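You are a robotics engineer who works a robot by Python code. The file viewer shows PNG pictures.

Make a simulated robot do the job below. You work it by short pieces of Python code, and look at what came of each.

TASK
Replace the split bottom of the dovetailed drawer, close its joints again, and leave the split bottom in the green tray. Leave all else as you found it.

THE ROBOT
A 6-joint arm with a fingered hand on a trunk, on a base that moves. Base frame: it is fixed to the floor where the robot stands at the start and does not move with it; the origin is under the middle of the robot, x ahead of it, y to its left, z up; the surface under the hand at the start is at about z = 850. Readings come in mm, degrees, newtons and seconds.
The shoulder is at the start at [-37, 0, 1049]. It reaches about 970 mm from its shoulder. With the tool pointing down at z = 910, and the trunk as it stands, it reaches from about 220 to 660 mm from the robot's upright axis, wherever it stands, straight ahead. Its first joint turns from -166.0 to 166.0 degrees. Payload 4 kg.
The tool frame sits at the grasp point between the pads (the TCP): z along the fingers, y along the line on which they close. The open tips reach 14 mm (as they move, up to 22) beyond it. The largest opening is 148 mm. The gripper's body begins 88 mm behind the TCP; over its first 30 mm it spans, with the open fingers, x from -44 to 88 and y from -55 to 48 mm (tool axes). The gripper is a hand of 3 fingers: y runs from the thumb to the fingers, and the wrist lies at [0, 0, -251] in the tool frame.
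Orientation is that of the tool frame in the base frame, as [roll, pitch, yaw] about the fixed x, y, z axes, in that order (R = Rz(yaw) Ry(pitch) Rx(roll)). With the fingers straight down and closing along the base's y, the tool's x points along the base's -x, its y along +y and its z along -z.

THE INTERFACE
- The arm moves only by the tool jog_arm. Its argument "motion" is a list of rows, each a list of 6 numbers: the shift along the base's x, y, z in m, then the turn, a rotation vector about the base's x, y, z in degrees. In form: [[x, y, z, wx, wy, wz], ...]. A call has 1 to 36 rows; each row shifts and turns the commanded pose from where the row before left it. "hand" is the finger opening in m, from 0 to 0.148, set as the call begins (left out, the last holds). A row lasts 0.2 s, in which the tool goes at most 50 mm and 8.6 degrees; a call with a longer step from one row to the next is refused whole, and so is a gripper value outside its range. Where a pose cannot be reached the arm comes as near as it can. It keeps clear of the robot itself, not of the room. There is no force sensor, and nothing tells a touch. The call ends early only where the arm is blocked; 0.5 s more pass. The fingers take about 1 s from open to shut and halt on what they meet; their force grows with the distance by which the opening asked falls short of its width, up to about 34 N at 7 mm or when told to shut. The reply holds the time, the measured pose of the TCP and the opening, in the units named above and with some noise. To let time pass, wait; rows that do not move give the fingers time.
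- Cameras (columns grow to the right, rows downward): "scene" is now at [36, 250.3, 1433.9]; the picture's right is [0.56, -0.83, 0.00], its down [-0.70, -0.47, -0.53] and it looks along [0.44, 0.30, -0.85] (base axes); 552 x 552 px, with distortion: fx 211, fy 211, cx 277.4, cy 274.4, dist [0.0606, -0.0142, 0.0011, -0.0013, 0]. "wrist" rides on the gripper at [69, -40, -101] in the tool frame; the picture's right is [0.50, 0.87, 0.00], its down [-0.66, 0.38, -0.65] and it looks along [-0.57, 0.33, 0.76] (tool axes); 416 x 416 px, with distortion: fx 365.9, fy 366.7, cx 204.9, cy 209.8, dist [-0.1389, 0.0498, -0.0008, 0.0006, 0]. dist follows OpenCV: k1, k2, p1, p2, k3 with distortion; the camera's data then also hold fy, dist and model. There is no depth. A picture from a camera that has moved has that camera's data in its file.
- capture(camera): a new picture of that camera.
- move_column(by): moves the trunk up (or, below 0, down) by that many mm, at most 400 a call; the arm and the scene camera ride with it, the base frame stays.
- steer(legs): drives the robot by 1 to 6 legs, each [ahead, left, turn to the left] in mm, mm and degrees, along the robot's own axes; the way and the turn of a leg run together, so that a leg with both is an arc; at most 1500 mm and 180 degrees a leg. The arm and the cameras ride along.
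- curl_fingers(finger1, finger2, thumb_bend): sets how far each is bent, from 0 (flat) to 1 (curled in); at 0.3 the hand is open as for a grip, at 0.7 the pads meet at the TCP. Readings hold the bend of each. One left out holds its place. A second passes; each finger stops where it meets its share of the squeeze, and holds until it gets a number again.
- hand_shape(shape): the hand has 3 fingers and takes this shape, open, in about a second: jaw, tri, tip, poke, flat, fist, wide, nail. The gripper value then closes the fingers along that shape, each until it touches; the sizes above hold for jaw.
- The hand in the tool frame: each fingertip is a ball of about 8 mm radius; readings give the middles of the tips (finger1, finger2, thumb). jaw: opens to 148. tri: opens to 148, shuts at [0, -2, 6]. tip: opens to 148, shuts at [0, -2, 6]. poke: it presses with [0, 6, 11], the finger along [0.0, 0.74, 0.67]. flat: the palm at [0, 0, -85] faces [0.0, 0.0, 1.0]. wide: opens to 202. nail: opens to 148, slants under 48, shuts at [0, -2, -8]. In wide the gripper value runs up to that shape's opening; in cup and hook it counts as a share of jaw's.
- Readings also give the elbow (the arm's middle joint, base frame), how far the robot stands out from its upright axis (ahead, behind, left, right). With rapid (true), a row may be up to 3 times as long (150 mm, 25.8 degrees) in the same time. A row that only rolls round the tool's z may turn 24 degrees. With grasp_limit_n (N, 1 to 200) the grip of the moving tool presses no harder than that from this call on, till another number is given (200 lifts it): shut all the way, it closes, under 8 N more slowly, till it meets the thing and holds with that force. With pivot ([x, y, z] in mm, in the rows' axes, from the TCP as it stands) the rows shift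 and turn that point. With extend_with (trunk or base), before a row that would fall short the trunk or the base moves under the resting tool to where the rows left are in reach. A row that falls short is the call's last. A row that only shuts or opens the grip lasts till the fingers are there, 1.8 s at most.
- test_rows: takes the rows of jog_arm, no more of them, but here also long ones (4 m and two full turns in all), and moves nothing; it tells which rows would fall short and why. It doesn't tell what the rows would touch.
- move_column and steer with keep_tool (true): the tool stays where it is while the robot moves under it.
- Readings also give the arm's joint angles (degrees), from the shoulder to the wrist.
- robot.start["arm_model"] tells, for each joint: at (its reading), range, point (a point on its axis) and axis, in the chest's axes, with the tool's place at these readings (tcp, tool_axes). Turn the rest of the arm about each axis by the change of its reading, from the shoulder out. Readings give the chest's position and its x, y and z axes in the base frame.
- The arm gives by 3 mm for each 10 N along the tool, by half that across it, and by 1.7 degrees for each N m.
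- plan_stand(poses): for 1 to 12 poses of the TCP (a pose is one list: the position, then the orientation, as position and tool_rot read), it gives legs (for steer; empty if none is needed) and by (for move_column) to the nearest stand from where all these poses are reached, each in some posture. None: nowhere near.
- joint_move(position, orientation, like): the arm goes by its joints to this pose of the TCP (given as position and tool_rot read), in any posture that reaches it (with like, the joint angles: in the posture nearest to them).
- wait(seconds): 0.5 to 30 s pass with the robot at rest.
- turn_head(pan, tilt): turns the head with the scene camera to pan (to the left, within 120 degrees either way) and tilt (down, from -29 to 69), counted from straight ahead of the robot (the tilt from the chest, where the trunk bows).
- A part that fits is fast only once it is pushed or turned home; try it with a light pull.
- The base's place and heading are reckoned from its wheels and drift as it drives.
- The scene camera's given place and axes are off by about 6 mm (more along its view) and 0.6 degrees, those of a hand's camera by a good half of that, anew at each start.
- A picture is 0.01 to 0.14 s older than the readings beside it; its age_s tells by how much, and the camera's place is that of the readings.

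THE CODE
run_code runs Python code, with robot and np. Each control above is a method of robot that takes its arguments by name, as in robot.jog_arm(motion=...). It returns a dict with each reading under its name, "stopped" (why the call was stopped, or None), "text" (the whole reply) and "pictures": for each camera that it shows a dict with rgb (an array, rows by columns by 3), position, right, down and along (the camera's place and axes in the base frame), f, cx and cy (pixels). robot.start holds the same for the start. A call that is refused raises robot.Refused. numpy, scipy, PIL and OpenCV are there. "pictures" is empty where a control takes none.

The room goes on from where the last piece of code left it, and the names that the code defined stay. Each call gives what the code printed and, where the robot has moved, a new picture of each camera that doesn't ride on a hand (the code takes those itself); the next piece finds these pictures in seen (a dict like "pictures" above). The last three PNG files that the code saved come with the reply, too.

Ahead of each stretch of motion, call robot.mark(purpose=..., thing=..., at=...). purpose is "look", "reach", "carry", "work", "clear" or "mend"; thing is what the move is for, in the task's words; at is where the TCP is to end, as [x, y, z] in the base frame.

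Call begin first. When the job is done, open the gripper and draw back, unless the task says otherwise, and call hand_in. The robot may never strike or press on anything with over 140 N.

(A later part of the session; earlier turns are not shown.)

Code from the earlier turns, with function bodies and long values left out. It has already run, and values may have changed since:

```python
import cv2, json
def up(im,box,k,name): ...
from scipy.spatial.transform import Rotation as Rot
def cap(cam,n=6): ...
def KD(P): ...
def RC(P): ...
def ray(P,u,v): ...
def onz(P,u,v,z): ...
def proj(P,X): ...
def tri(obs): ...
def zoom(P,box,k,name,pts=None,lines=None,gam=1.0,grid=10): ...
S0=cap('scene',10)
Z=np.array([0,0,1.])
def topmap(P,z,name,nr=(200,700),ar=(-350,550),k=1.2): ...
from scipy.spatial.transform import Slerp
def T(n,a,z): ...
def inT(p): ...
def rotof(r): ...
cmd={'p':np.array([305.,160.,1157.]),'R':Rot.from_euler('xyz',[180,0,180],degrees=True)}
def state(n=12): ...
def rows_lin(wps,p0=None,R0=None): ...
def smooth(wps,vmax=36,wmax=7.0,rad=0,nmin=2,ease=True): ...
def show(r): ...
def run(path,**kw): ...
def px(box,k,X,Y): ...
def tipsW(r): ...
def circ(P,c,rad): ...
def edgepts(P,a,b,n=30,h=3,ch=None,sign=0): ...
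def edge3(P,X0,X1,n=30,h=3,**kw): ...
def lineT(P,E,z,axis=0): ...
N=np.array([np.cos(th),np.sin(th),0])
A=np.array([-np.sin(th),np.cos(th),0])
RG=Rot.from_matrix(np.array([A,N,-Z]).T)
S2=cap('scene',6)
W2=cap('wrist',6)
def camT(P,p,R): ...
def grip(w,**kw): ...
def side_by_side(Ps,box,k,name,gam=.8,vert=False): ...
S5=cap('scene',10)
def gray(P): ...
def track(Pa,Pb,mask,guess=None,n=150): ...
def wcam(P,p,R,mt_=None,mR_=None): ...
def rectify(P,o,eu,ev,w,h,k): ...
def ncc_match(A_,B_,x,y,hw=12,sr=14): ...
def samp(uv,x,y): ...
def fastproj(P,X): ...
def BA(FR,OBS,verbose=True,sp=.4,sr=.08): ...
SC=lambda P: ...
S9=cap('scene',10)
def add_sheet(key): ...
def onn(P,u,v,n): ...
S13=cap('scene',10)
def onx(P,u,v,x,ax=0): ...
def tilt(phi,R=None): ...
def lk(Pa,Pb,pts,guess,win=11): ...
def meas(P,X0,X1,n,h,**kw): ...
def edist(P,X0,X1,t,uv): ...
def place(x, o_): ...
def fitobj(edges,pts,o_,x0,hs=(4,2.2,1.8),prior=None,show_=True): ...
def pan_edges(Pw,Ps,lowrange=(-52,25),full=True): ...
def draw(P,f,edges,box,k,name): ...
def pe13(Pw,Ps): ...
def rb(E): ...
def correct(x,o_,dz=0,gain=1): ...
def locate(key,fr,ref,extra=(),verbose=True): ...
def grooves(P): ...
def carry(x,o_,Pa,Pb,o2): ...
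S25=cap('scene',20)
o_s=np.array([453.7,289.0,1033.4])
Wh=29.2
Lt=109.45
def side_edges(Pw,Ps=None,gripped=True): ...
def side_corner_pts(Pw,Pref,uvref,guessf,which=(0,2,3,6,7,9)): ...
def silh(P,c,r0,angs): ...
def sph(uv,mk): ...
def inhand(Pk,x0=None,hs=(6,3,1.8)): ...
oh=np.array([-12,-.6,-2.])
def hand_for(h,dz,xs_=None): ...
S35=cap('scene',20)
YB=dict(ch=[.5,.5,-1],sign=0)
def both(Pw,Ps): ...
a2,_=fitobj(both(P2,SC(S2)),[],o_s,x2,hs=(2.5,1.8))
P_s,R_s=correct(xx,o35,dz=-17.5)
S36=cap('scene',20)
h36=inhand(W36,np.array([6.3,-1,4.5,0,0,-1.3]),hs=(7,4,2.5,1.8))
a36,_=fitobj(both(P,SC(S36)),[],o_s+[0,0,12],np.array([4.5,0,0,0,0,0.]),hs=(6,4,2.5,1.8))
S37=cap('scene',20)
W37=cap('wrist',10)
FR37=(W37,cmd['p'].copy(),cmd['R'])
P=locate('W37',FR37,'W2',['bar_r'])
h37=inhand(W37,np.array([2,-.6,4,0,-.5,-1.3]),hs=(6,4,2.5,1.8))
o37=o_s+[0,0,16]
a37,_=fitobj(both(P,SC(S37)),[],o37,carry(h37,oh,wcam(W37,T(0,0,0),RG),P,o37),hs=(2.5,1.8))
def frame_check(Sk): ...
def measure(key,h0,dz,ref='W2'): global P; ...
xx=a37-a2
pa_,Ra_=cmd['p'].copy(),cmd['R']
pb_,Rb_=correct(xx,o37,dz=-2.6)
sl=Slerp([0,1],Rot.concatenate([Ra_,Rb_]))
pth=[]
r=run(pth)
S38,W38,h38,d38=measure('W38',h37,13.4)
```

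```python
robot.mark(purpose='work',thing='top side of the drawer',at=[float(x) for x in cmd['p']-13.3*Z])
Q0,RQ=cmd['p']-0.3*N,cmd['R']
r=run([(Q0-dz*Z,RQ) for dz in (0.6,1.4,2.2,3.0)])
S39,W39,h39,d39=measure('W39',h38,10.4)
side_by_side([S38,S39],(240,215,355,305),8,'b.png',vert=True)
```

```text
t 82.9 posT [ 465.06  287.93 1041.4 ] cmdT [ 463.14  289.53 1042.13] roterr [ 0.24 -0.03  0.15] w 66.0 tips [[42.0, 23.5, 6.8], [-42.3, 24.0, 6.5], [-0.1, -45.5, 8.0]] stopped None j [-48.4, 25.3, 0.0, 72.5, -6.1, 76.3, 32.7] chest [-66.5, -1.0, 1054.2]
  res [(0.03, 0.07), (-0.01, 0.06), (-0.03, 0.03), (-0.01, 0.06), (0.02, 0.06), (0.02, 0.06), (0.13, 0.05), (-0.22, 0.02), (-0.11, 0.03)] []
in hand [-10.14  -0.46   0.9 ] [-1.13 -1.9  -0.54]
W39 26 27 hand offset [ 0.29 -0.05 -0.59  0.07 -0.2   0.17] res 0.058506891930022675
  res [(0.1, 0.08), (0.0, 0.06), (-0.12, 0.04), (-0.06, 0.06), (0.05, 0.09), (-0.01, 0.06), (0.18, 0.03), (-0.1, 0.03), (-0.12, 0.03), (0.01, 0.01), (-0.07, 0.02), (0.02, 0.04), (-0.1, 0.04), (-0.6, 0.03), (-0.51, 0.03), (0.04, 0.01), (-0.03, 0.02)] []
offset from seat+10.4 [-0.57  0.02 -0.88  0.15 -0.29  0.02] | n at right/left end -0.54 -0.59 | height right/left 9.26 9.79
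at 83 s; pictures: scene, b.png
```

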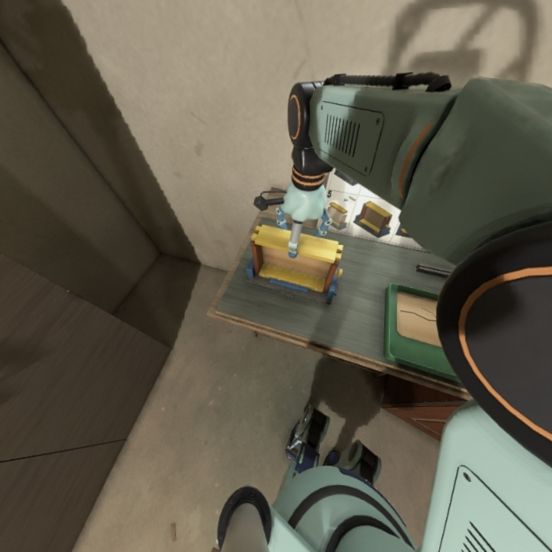

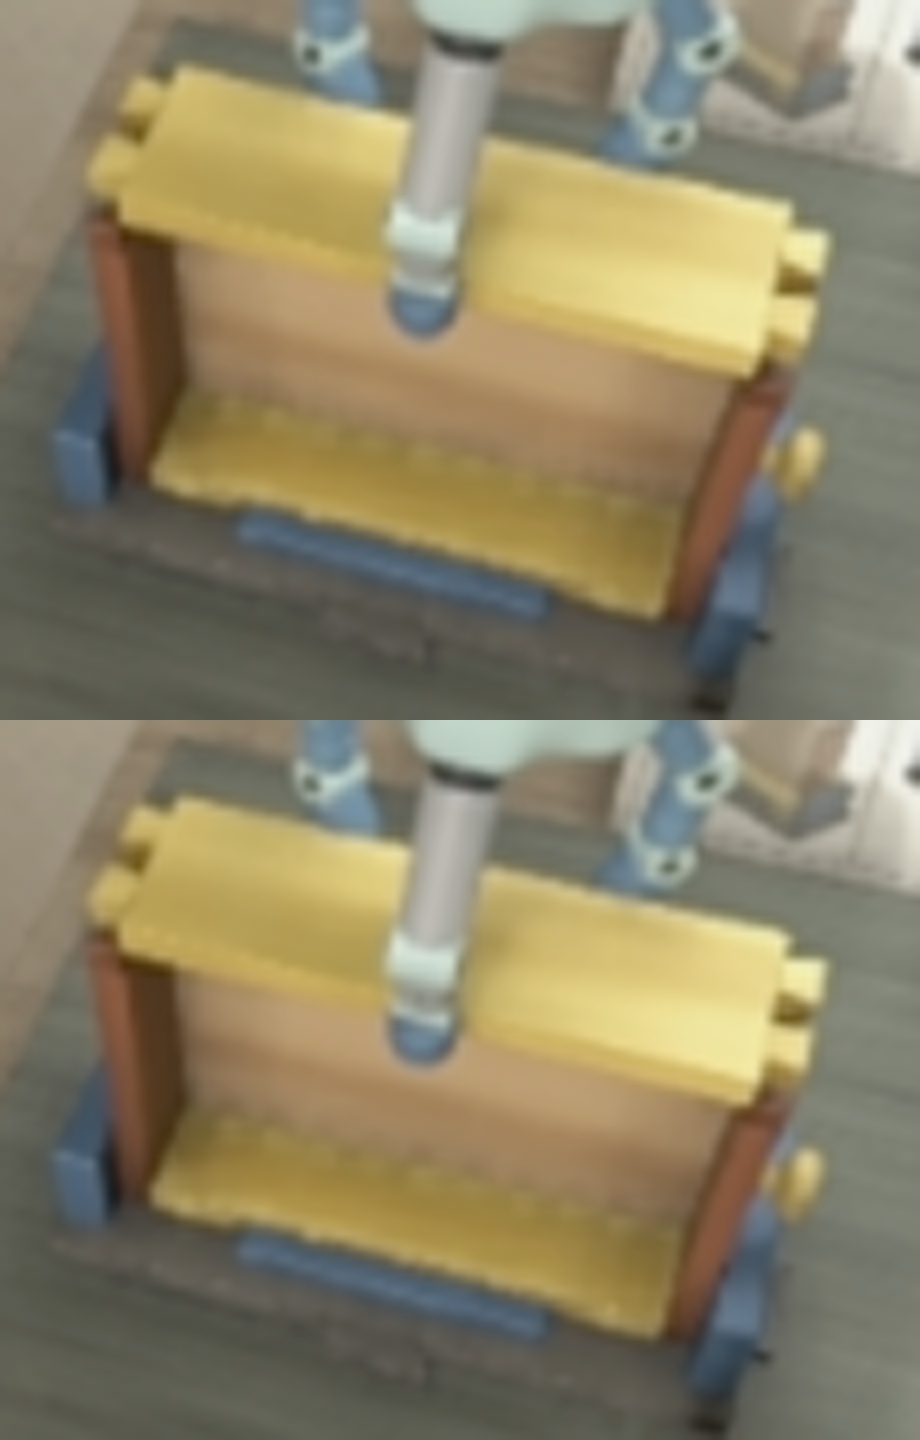

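```python
Q1=cmd['p']+0.3*N
r=run([(Q1-dz*Z,RQ) for dz in (0.8,1.8,3.0,4.0,4.8)])
S40,W40,h40,d40=measure('W40',h39,4.7)
zoom(W40,(15,265,160,355),8,'a.png',grid=5,gam=.9)
```

```text
t 84.0 posT [ 466.16  288.13 1037.4 ] cmdT [ 463.44  289.53 1037.33] roterr [ 0.24 -0.03  0.15] w 65.5 tips [[41.9, 22.5, 5.7], [-42.3, 22.5, 6.0], [0.1, -46.2, 8.1]] stopped None j [-48.3, 25.4, 0.0, 72.9, -6.1, 75.6, 32.7] chest [-66.5, -1.0, 1054.2]
  res [(0.03, 0.08), (-0.02, 0.07), (-0.03, 0.02), (-0.01, 0.06), (0.02, 0.08), (0.02, 0.07), (0.05, 0.06), (-0.05, 0.16), (-0.13, 0.02)] []
in hand [-10.25  -0.54   0.85] [-1.15 -2.02 -0.48]
W40 27 28 hand offset [ 0.36  0.11 -0.52  0.06 -0.25  0.17] res 0.06803583419554826
  res [(0.07, 0.08), (0.01, 0.05), (-0.11, 0.03), (-0.06, 0.07), (0.01, 0.08), (0.0, 0.06), (0.11, 0.06), (0.06, 0.13), (-0.16, 0.02), (0.06, 0.01), (-0.11, 0.02), (0.07, 0.03), (-0.13, 0.04), (-0.57, 0.06), (-0.48, 0.05), (0.04, 0.01), (-0.03, 0.01)] []
offset from seat+4.7 [-0.31  0.12  0.05  0.13 -0.44  0.07] | n at right/left end -0.18 -0.43 | height right/left 4.53 4.98
at 84 s; pictures: scene, a.png
```

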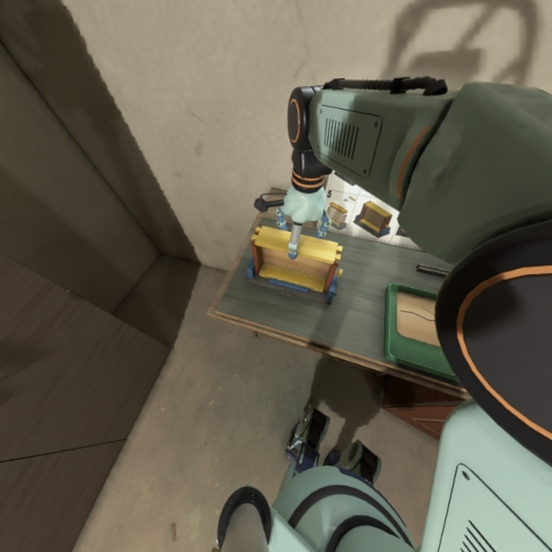

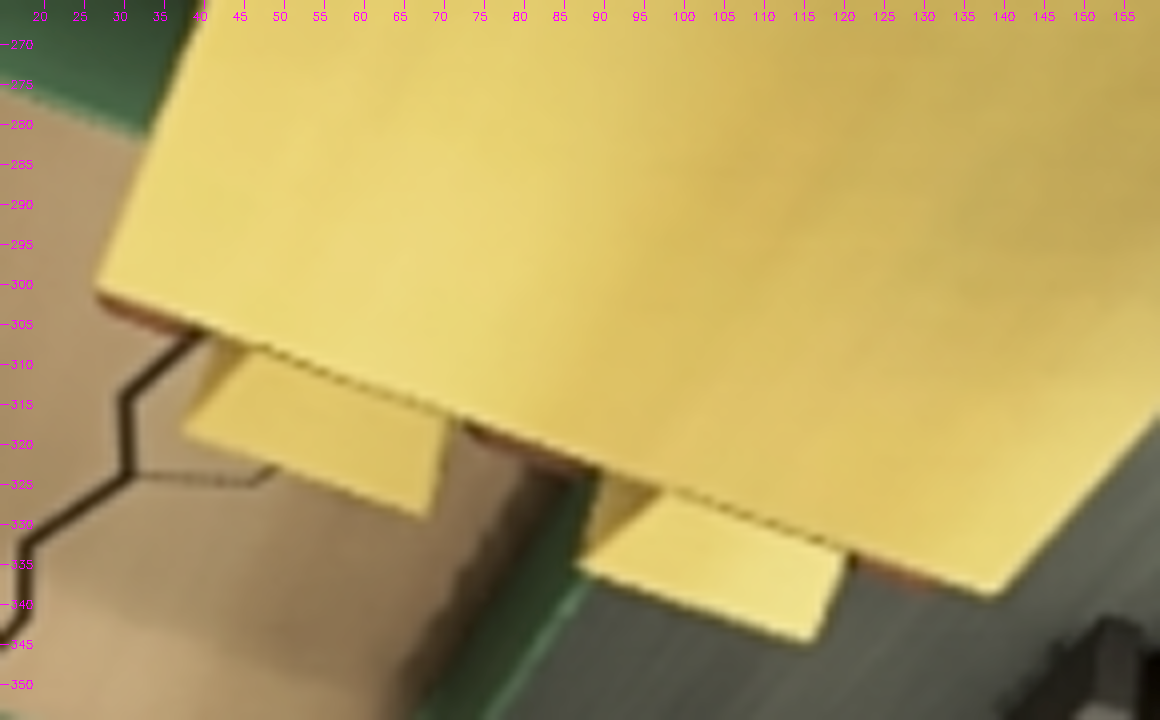

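```python
Q2=cmd['p']+0.15*N
r=run([(Q2-dz*Z,RQ) for dz in (0.8,1.8,3.0,4.0,4.9,5.6)])
S41,W41,h41,d41=measure('W41',h40,0)
side_by_side([W2,W41],(15,280,160,355),8,'a.png',vert=True,gam=.9)
side_by_side([S2,S41],(240,215,355,305),8,'b.png',vert=True)
```

```text
t 85.3 posT [ 464.28  290.24 1032.2 ] cmdT [ 463.59  289.53 1031.73] roterr [ 0.24 -0.03  0.15] w 65.5 tips [[41.9, 22.5, 5.7], [-42.3, 22.5, 6.0], [0.1, -46.2, 8.1]] stopped None j [-48.3, 25.6, 0.0, 73.5, -6.2, 74.9, 32.7] chest [-66.5, -1.0, 1054.2]
  res [(0.02, 0.09), (-0.06, 0.09), (-0.07, 0.03), (0.03, 0.05), (0.01, 0.07), (0.04, 0.08), (0.15, 0.05), (-0.42, 0.15), (-0.13, 0.08)] []
in hand [-10.29  -0.29   0.92] [-1.2  -1.92 -0.45]
W41 25 25 hand offset [ 1.04  0.12 -0.38  0.11 -0.22  0.14] res 0.035269680343560594
  res [(0.07, 0.08), (-0.02, 0.09), (-0.14, 0.04), (-0.01, 0.06), (0.03, 0.08), (0.03, 0.09), (0.21, 0.04), (-0.3, 0.16), (-0.14, 0.08), (-0.01, 0.02), (-0.05, 0.03), (-0.05, 0.02), (-0.04, 0.04), (-0.49, 0.05), (-0.51, 0.06), (0.03, 0.02), (0.01, 0.0)] []
offset from seat+0 [ 0.48  0.38 -0.65  0.12 -0.32  0.07] | n at right/left end 0.61 0.36 | height right/left -0.86 -0.43
at 85 s; pictures: scene, a.png, b.png
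```

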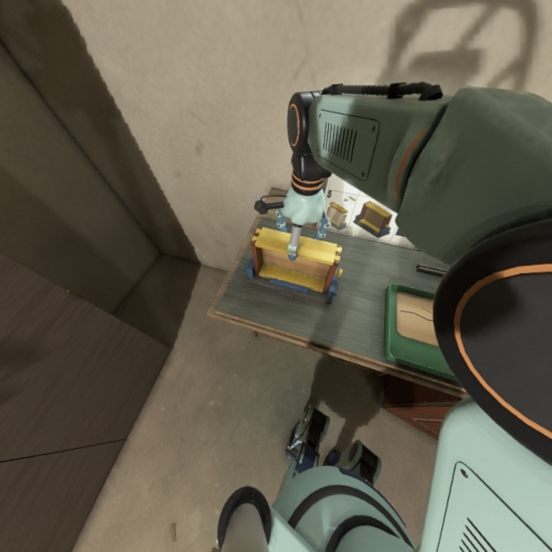

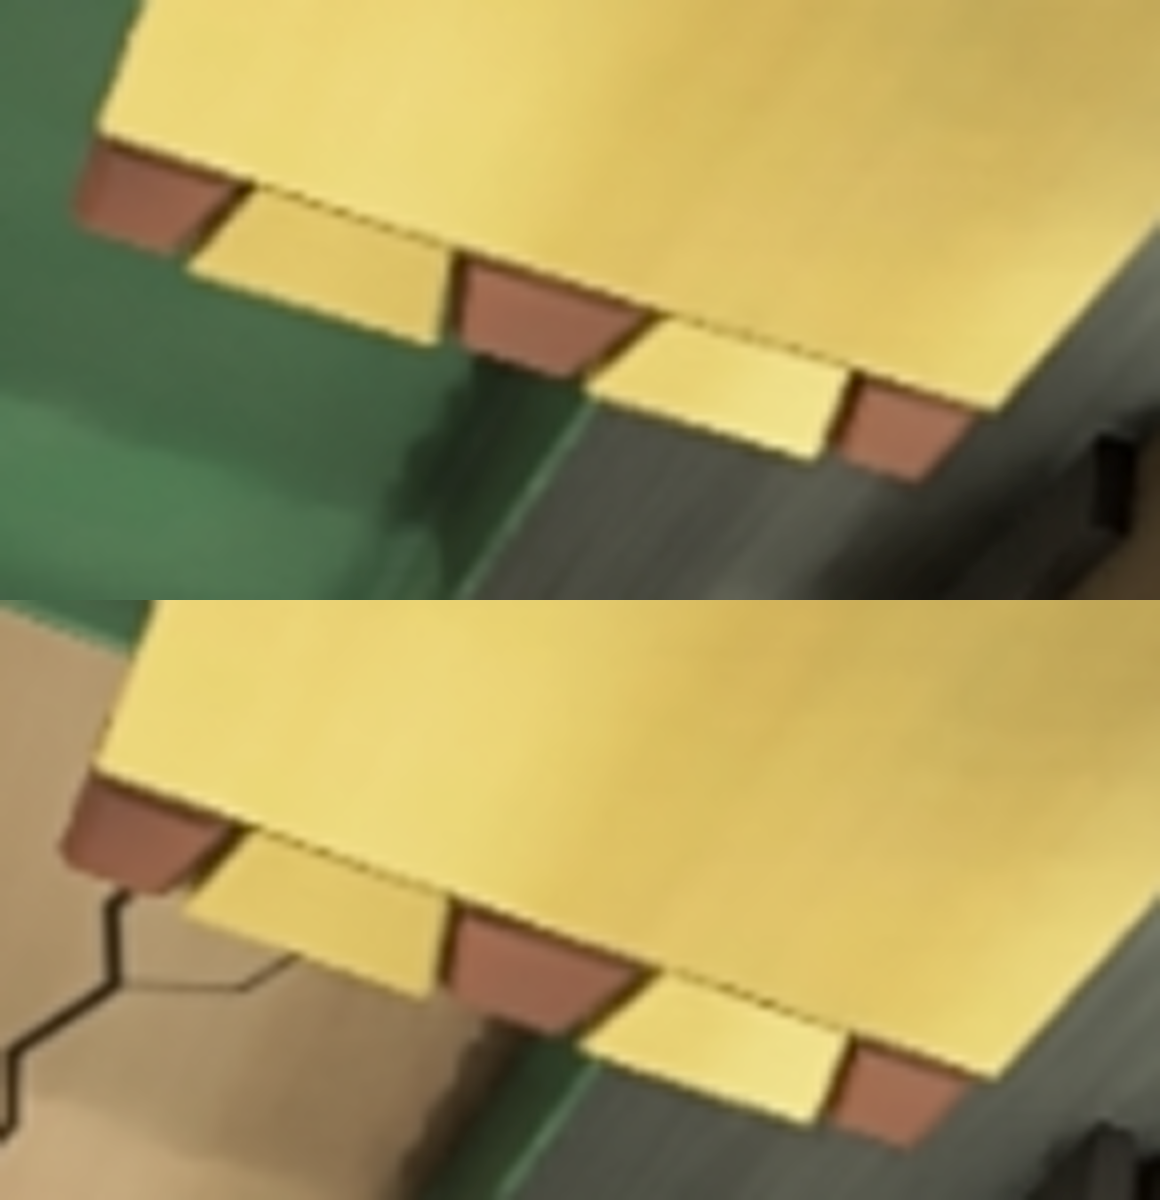

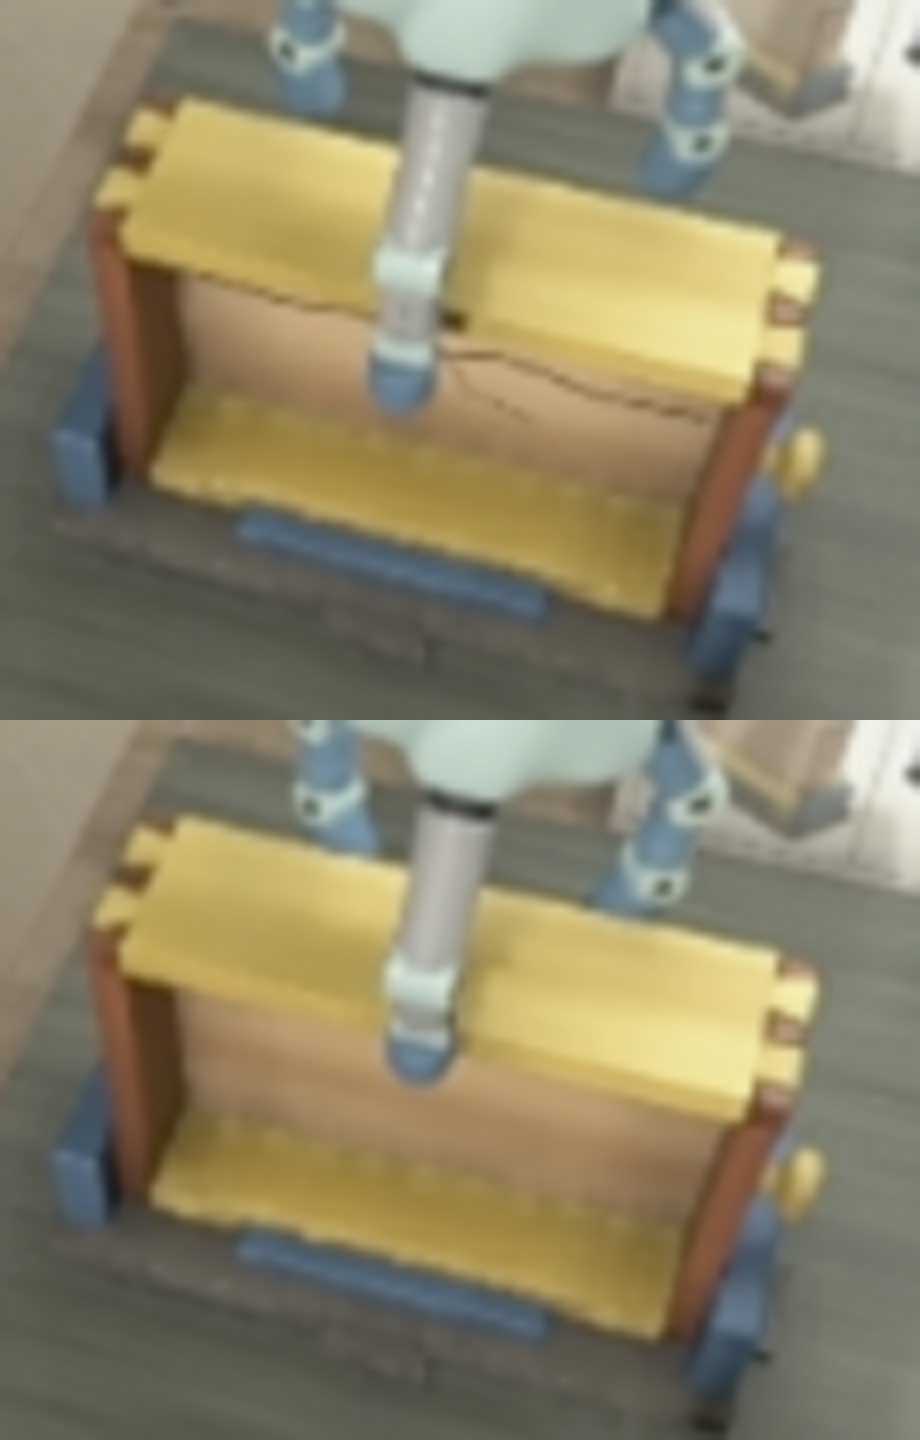

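```python
robot.mark(purpose='clear',thing='top side of the drawer',at=[float(x) for x in T(460,300,1064)])
r=grip(0.098,grasp_limit_n=200)
S42=cap('scene',10);W42=cap('wrist',6)
PL=T(453.9,366,1047); PR=T(453.9,212,1047)
r=run([(T(463.5,289.5,1037),RQ),(T(463,291,1048),RQ),(T(461.5,298,1059),RG)])
robot.mark(purpose='reach',thing='left joint of the drawer',at=[float(x) for x in PL])
pth=smooth([(T(456,340,1066),RG),(PL+16*Z,RG)],vmax=18,rad=10)
print(len(pth),robot.test_rows(motion=rows_lin(pth+[(PL-8*Z,RG)]))['text'])
r=run(pth,hand=0.0)
S43=cap('scene',10);W43=cap('wrist',6)
zoom(W43,(0,0,416,416),2,'a.png',grid=20,gam=.9)
side_by_side([S42,S43],(235,195,355,305),6,'b.png',vert=True)
```

```text
t 86.3 posT [ 464.28  290.24 1032.2 ] cmdT [ 463.59  289.53 1031.73] roterr [ 0.24 -0.03  0.15] w 99.5 tips [[50.0, 28.5, 6.0], [-51.0, 29.3, 6.4], [0.0, -58.3, 7.1]] stopped None j [-48.3, 25.6, 0.0, 73.5, -6.2, 74.9, 32.7] chest [-66.6, -1.0, 1054.2]
t 87.3 posT [ 462.12  297.44 1059.6 ] cmdT [ 461.5  298.  1059. ] roterr [-0.12  0.07 -0.05] w 98.2 tips [[49.9, 28.5, 6.0], [-49.6, 29.3, 6.5], [0.2, -57.1, 6.3]] stopped None j [-50.3, 24.8, 0.0, 70.7, -8.1, 78.1, 35.3] chest [-66.7, -0.9, 1054.2]
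6 every row is in reach
fingertips at the last pose, as now bent (base frame): [[348.0, 534.0, 1033.0], [376.0, 438.0, 1033.0], [279.0, 462.0, 1033.0]]
t 89.0 posT [ 455.13  365.98 1063.1 ] cmdT [ 453.9  366.  1063. ] roterr [-0.12  0.07 -0.05] w 77.1 tips [[33.3, 19.7, 5.8], [-32.3, 18.4, 6.1], [0.1, -55.3, 6.3]] stopped None j [-56.5, 31.7, 0.0, 59.8, -8.6, 83.0, 40.8] chest [-66.5, -1.0, 1054.2]
at 90 s; pictures: scene, a.png, b.png
```

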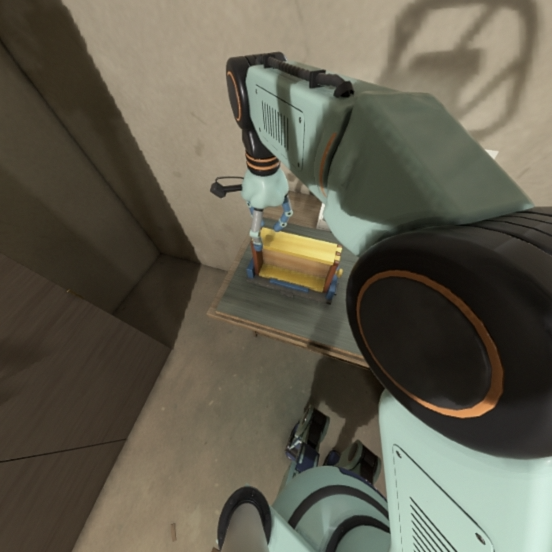

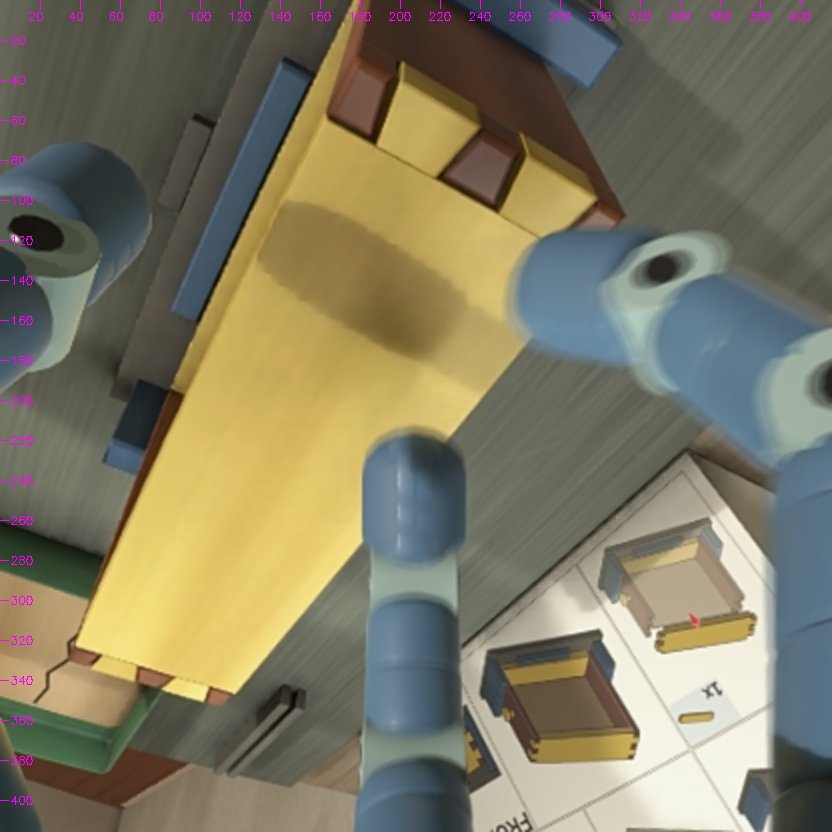

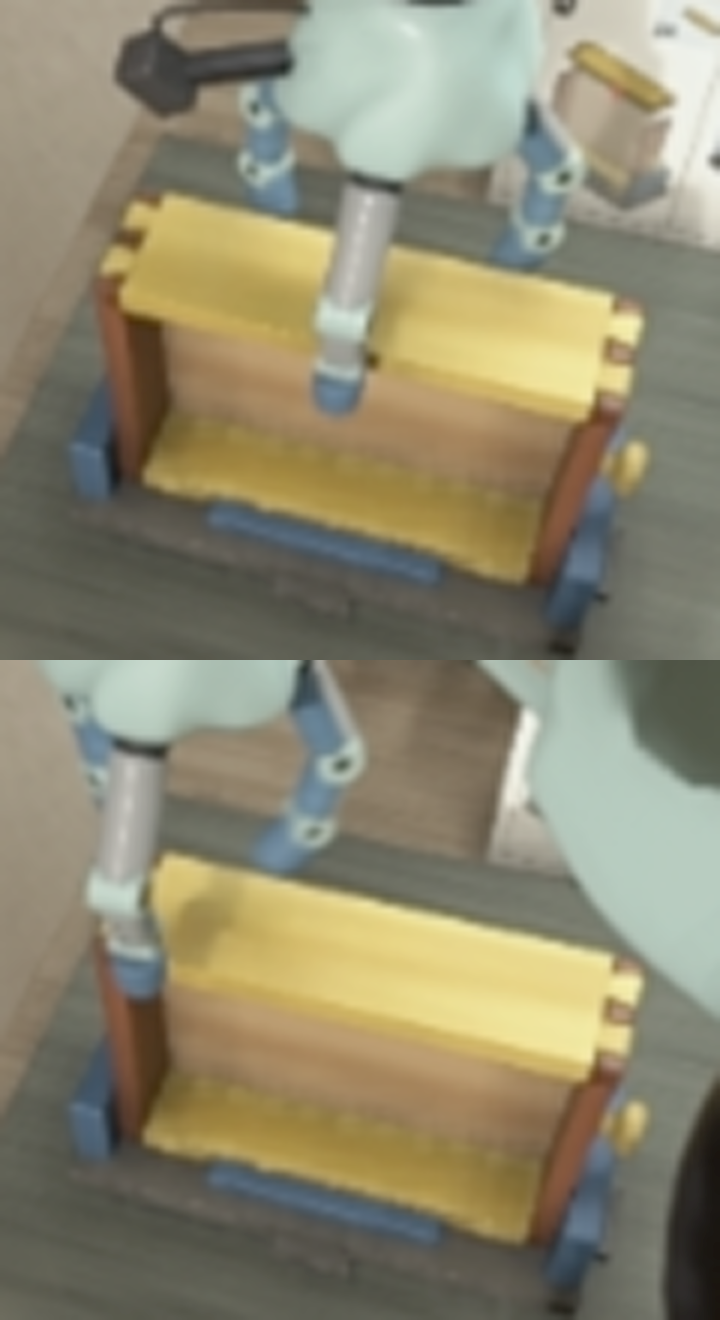

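```python
zoom(W43,(150,15,325,135),6,'b.png',grid=10,gam=.8)
r=robot.wait(seconds=2.0); show(r); print(r['bend'],r['shape'])
W44=cap('wrist',3); zoom(W44,(0,0,416,416),2,'a.png',grid=20,gam=.9)
```

```text
t 93.8 posT [ 455.17  365.76 1063.1 ] cmdT [ 453.9  366.  1063. ] roterr [-0.03  0.1  -0.05] w 0.0 tips [[6.0, 2.2, 6.4], [-6.6, 2.6, 8.0], [0.2, -7.1, 7.0]] stopped None j [-56.4, 31.6, 0.0, 59.9, -8.6, 83.0, 40.8] chest [-66.6, -1.0, 1054.2]
[0.7, 0.7, 0.7] jaw
at 94 s; pictures: scene, b.png, a.png
```

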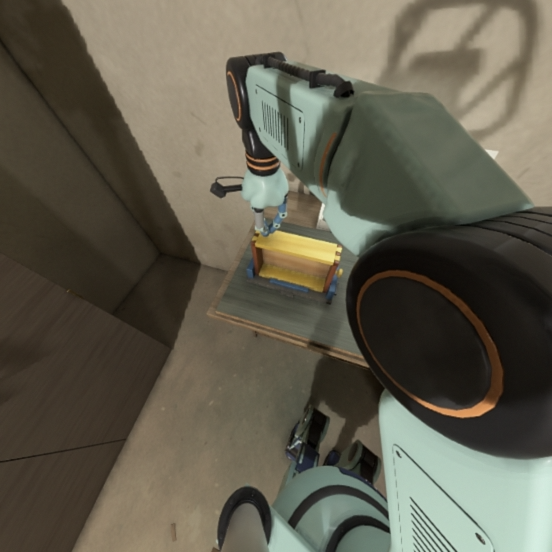

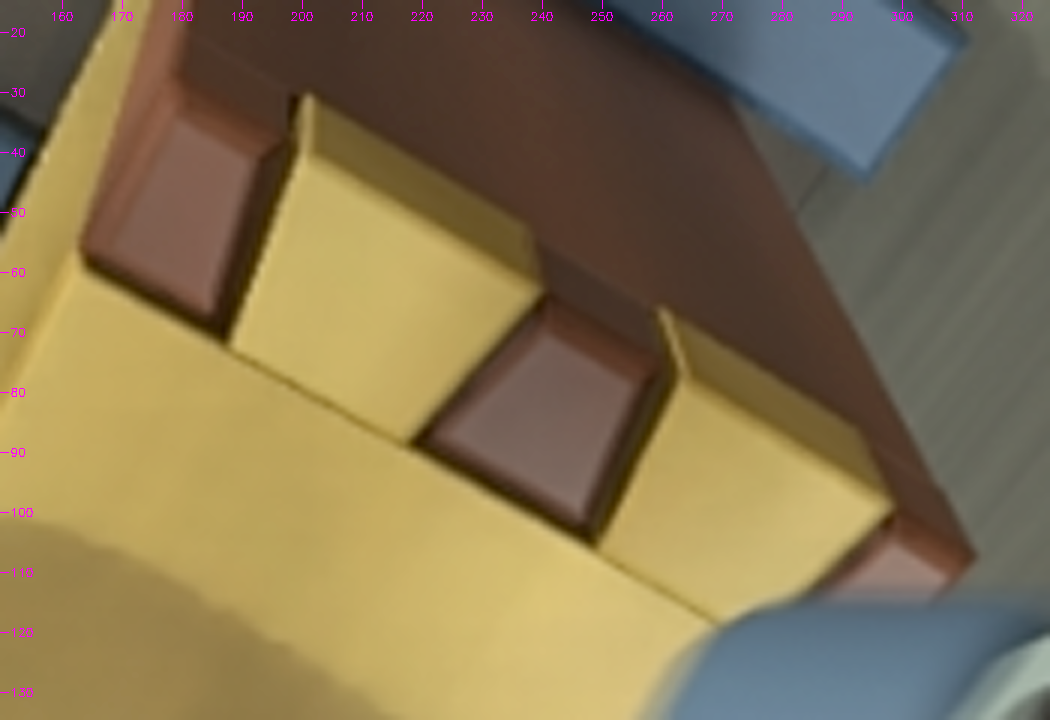

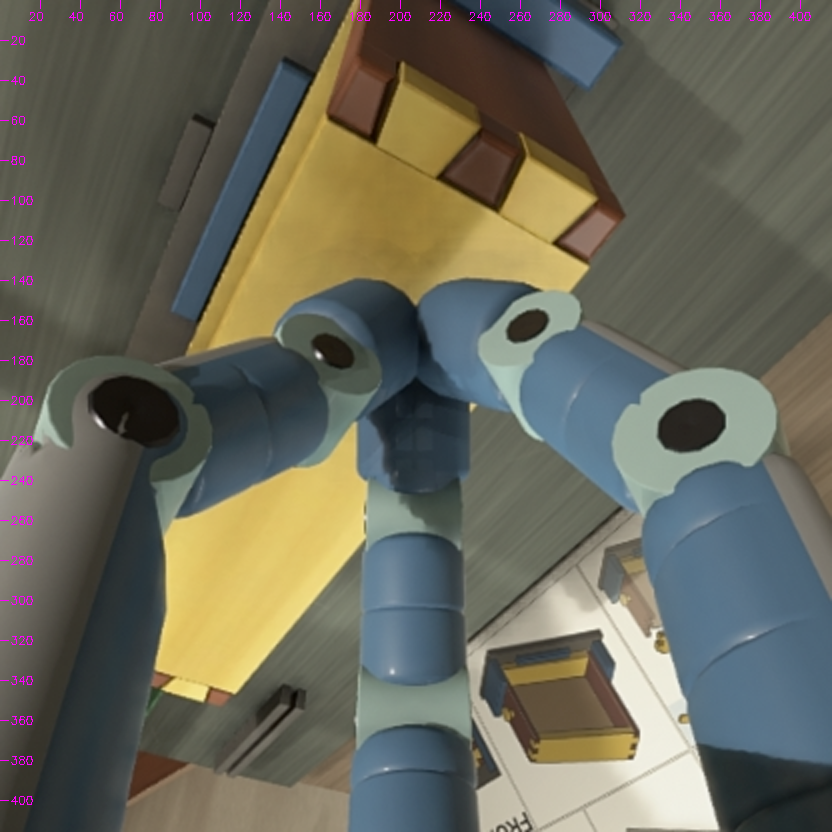

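```python
robot.mark(purpose='work',thing='left joint of the drawer',at=[float(x) for x in PL-6.5*Z])
r=run([(PL+dz*Z,RG) for dz in (12,6,2,-1,-3.5,-5.5,-6.5)])
S45=cap('scene',6);W45=cap('wrist',4)
zoom(W45,(0,0,416,416),2,'a.png',grid=20,gam=.9)
side_by_side([S43,S45],(235,195,355,305),6,'b.png',vert=True)
```

```text
t 95.6 posT [ 454.43  364.31 1046.1 ] cmdT [ 453.9  366.  1040.5] roterr [ 0.12 -0.07 -0.05] w 0.0 tips [[6.3, 2.7, 5.6], [-5.1, 3.4, 6.6], [0.4, -4.6, 4.8]] stopped None j [-56.1, 31.5, 0.0, 62.9, -8.7, 79.8, 40.9] chest [-67.4, -1.0, 1054.0]
at 96 s; pictures: scene, a.png, b.png
```

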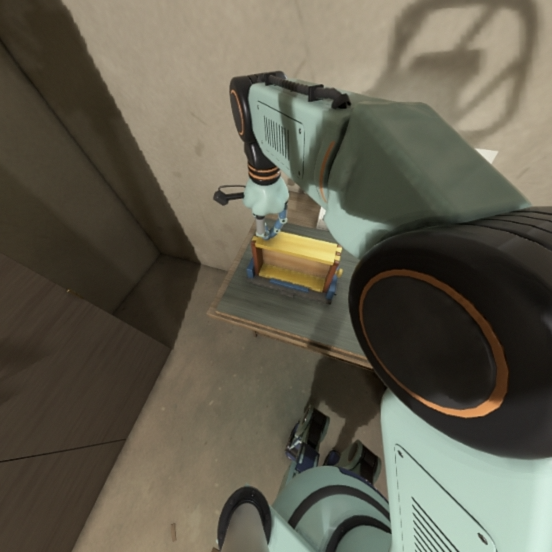

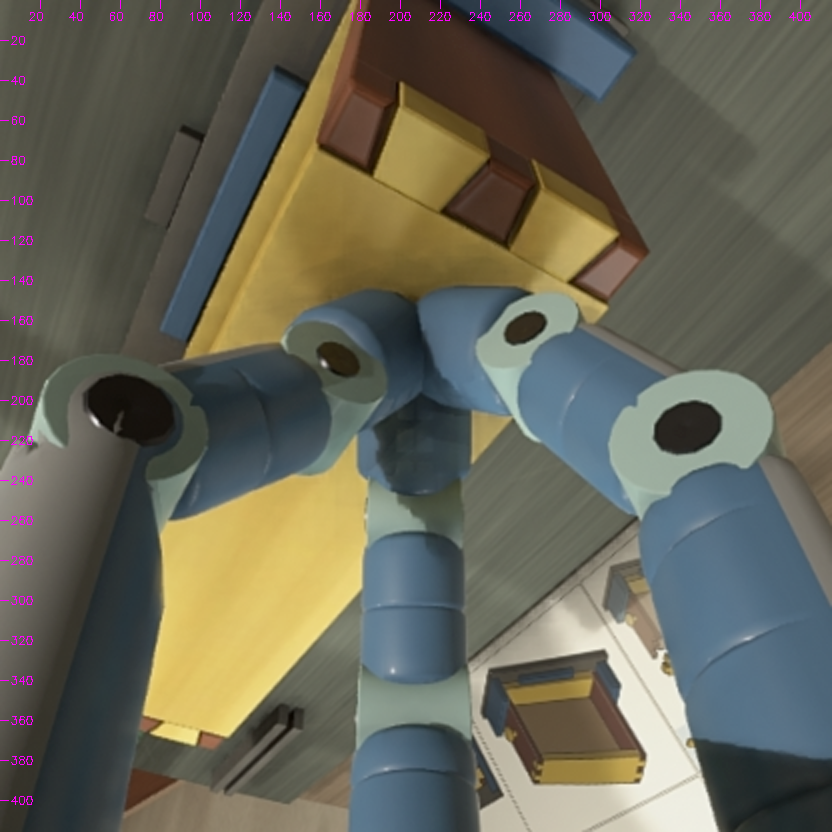

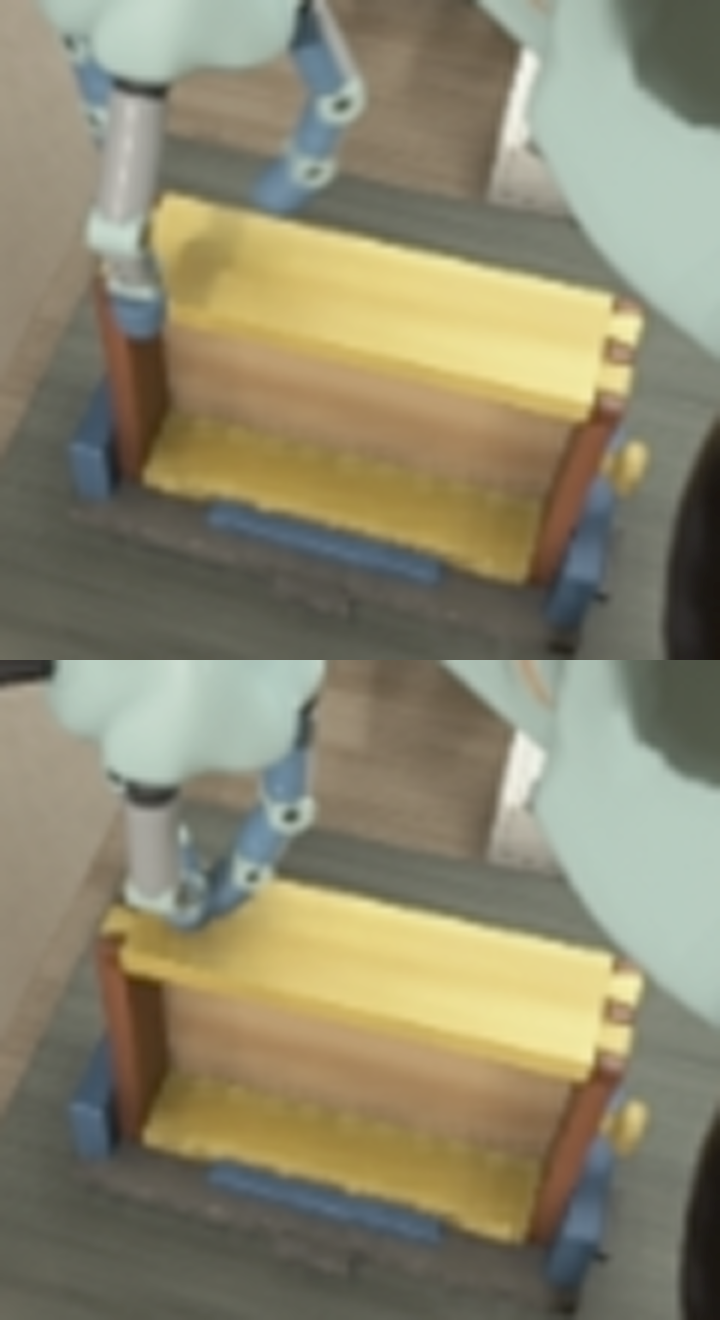

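```python
robot.mark(purpose='work',thing='right joint of the drawer',at=[float(x) for x in PR-6.5*Z])
pth=[(PL+dz*Z,RG) for dz in (-3,3,9)]
sv=cmd['p'].copy(); cmd['p']=pth[-1][0]
pth+=smooth([(PL+17*Z-14*A,RG),(PR+17*Z+14*A,RG),(PR+7*Z,RG)],vmax=32,rad=10)
cmd['p']=sv
pth+=[(PR+dz*Z,RG) for dz in (2,-1,-3.5,-5.5,-6.5)]
print(np.array([inT(p) for p,_ in pth]))
r=run(pth)
S46=cap('scene',6);W46=cap('wrist',4)
zoom(W46,(0,0,416,416),2,'a.png',grid=20,gam=.9)
side_by_side([S42,S46],(235,195,355,305),6,'b.png',vert=True)
```

```text
[[ 453.9   366.   1044.  ]
 [ 453.9   366.   1050.  ]
 [ 453.9   366.   1056.  ]
 [ 453.9   356.49 1061.37]
 [ 453.9   335.32 1064.  ]
 [ 453.9   304.08 1064.  ]
 [ 453.9   272.84 1064.  ]
 [ 453.9   241.6  1064.  ]
 [ 453.9   220.91 1060.33]
 [ 453.9   212.   1054.  ]
 [ 453.9   212.   1049.  ]
 [ 453.9   212.   1046.  ]
 [ 453.9   212.   1043.5 ]
 [ 453.9   212.   1041.5 ]
 [ 453.9   212.   1040.5 ]]
t 98.6 posT [ 456.73  211.58 1045.7 ] cmdT [ 453.9  212.  1040.5] roterr [ 0.15 -0.16 -0.05] w 0.0 tips [[6.3, 2.7, 5.6], [-5.1, 3.4, 6.6], [0.4, -4.6, 4.8]] stopped None j [-42.2, 16.8, 0.0, 84.2, -7.3, 71.3, 27.8] chest [-67.5, -0.8, 1054.0]
at 99 s; pictures: scene, a.png, b.png
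```

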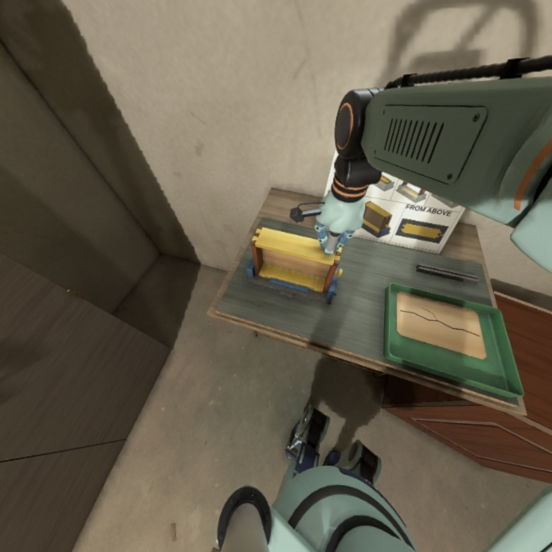

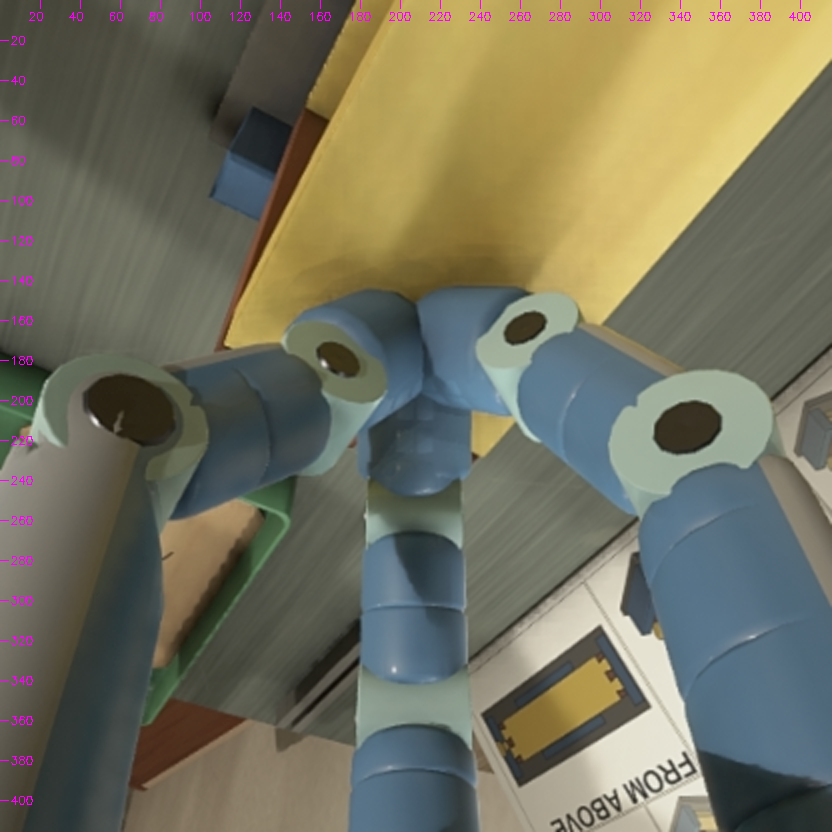

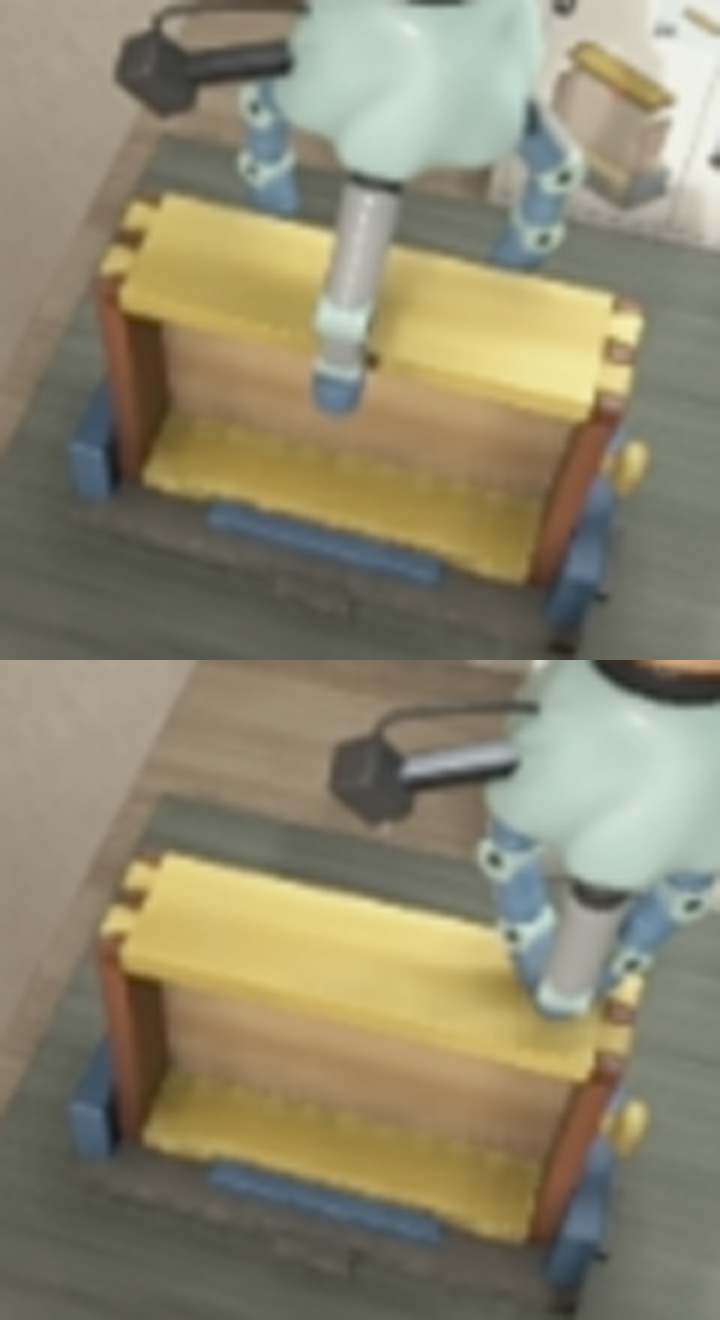

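```python
PE=T(395,175,1160)
robot.mark(purpose='clear',thing='dovetailed drawer',at=[float(x) for x in PE])
r=run([(PR+dz*Z,RG) for dz in (-2,6,18,30)])
r=run(smooth([(PE,RG)],vmax=26),hand=0.148)
S47=cap('scene',20);W47=cap('wrist',10)
zoom(W47,(0,0,416,416),2.5,'a.png',grid=0,gam=.9)
side_by_side([S0,S47],(240,215,355,305),8,'b.png',vert=True)
zoom(S47,(200,120,552,430),3,'c.png',grid=0,gam=.9)
def scene_side(Sk):
    Ps=SC(Sk); f=place(a2,o_s); out=[]
    for a_,b_ in [((Wh,62,0),(Wh,92,0)),((Wh,-62,0),(Wh,-92,0)),((-Wh,50,-12),(-Wh,80,-12)),((-Wh,-50,-12),(-Wh,-80,-12)),((8,Lt,0),(18,Lt,0)),((8,-Lt,0),(18,-Lt,0))]:
        t,uv=meas(Ps,f(a_),f(b_),8,1.3,**YB); out.append(np.mean(edist(Ps,f(a_),f(b_),t,uv)))
    return np.array(out)
print('top side edges, px: start',scene_side(S0),'now',scene_side(S47))
```

```text
t 99.8 posT [ 455.85  208.93 1077.8 ] cmdT [ 453.9  212.  1077. ] roterr [-0.    0.   -0.05] w 0.0 tips [[4.3, 3.2, 5.3], [-5.1, 3.4, 6.6], [0.4, -4.6, 4.8]] stopped None j [-42.6, 16.0, 0.0, 80.1, -7.1, 76.4, 27.6] chest [-67.0, -0.5, 1054.0]
t 101.6 posT [ 395.88  172.54 1160.  ] cmdT [ 395.  175. 1160.] roterr [-0.    0.   -0.05] w 148.1 tips [[71.0, 41.1, 6.4], [-70.2, 40.7, 5.6], [0.9, -82.0, 5.6]] stopped None j [-43.0, 4.0, 0.0, 83.6, -7.0, 84.9, 26.8] chest [-66.5, 0.1, 1053.7]
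top side edges, px: start [-0.01  0.08  0.    0.19 -0.56  0.11] now [-0.02  0.07 -0.08  0.12 -0.6  -0.04]
at 102 s; pictures: scene, a.png, b.png, c.png
```

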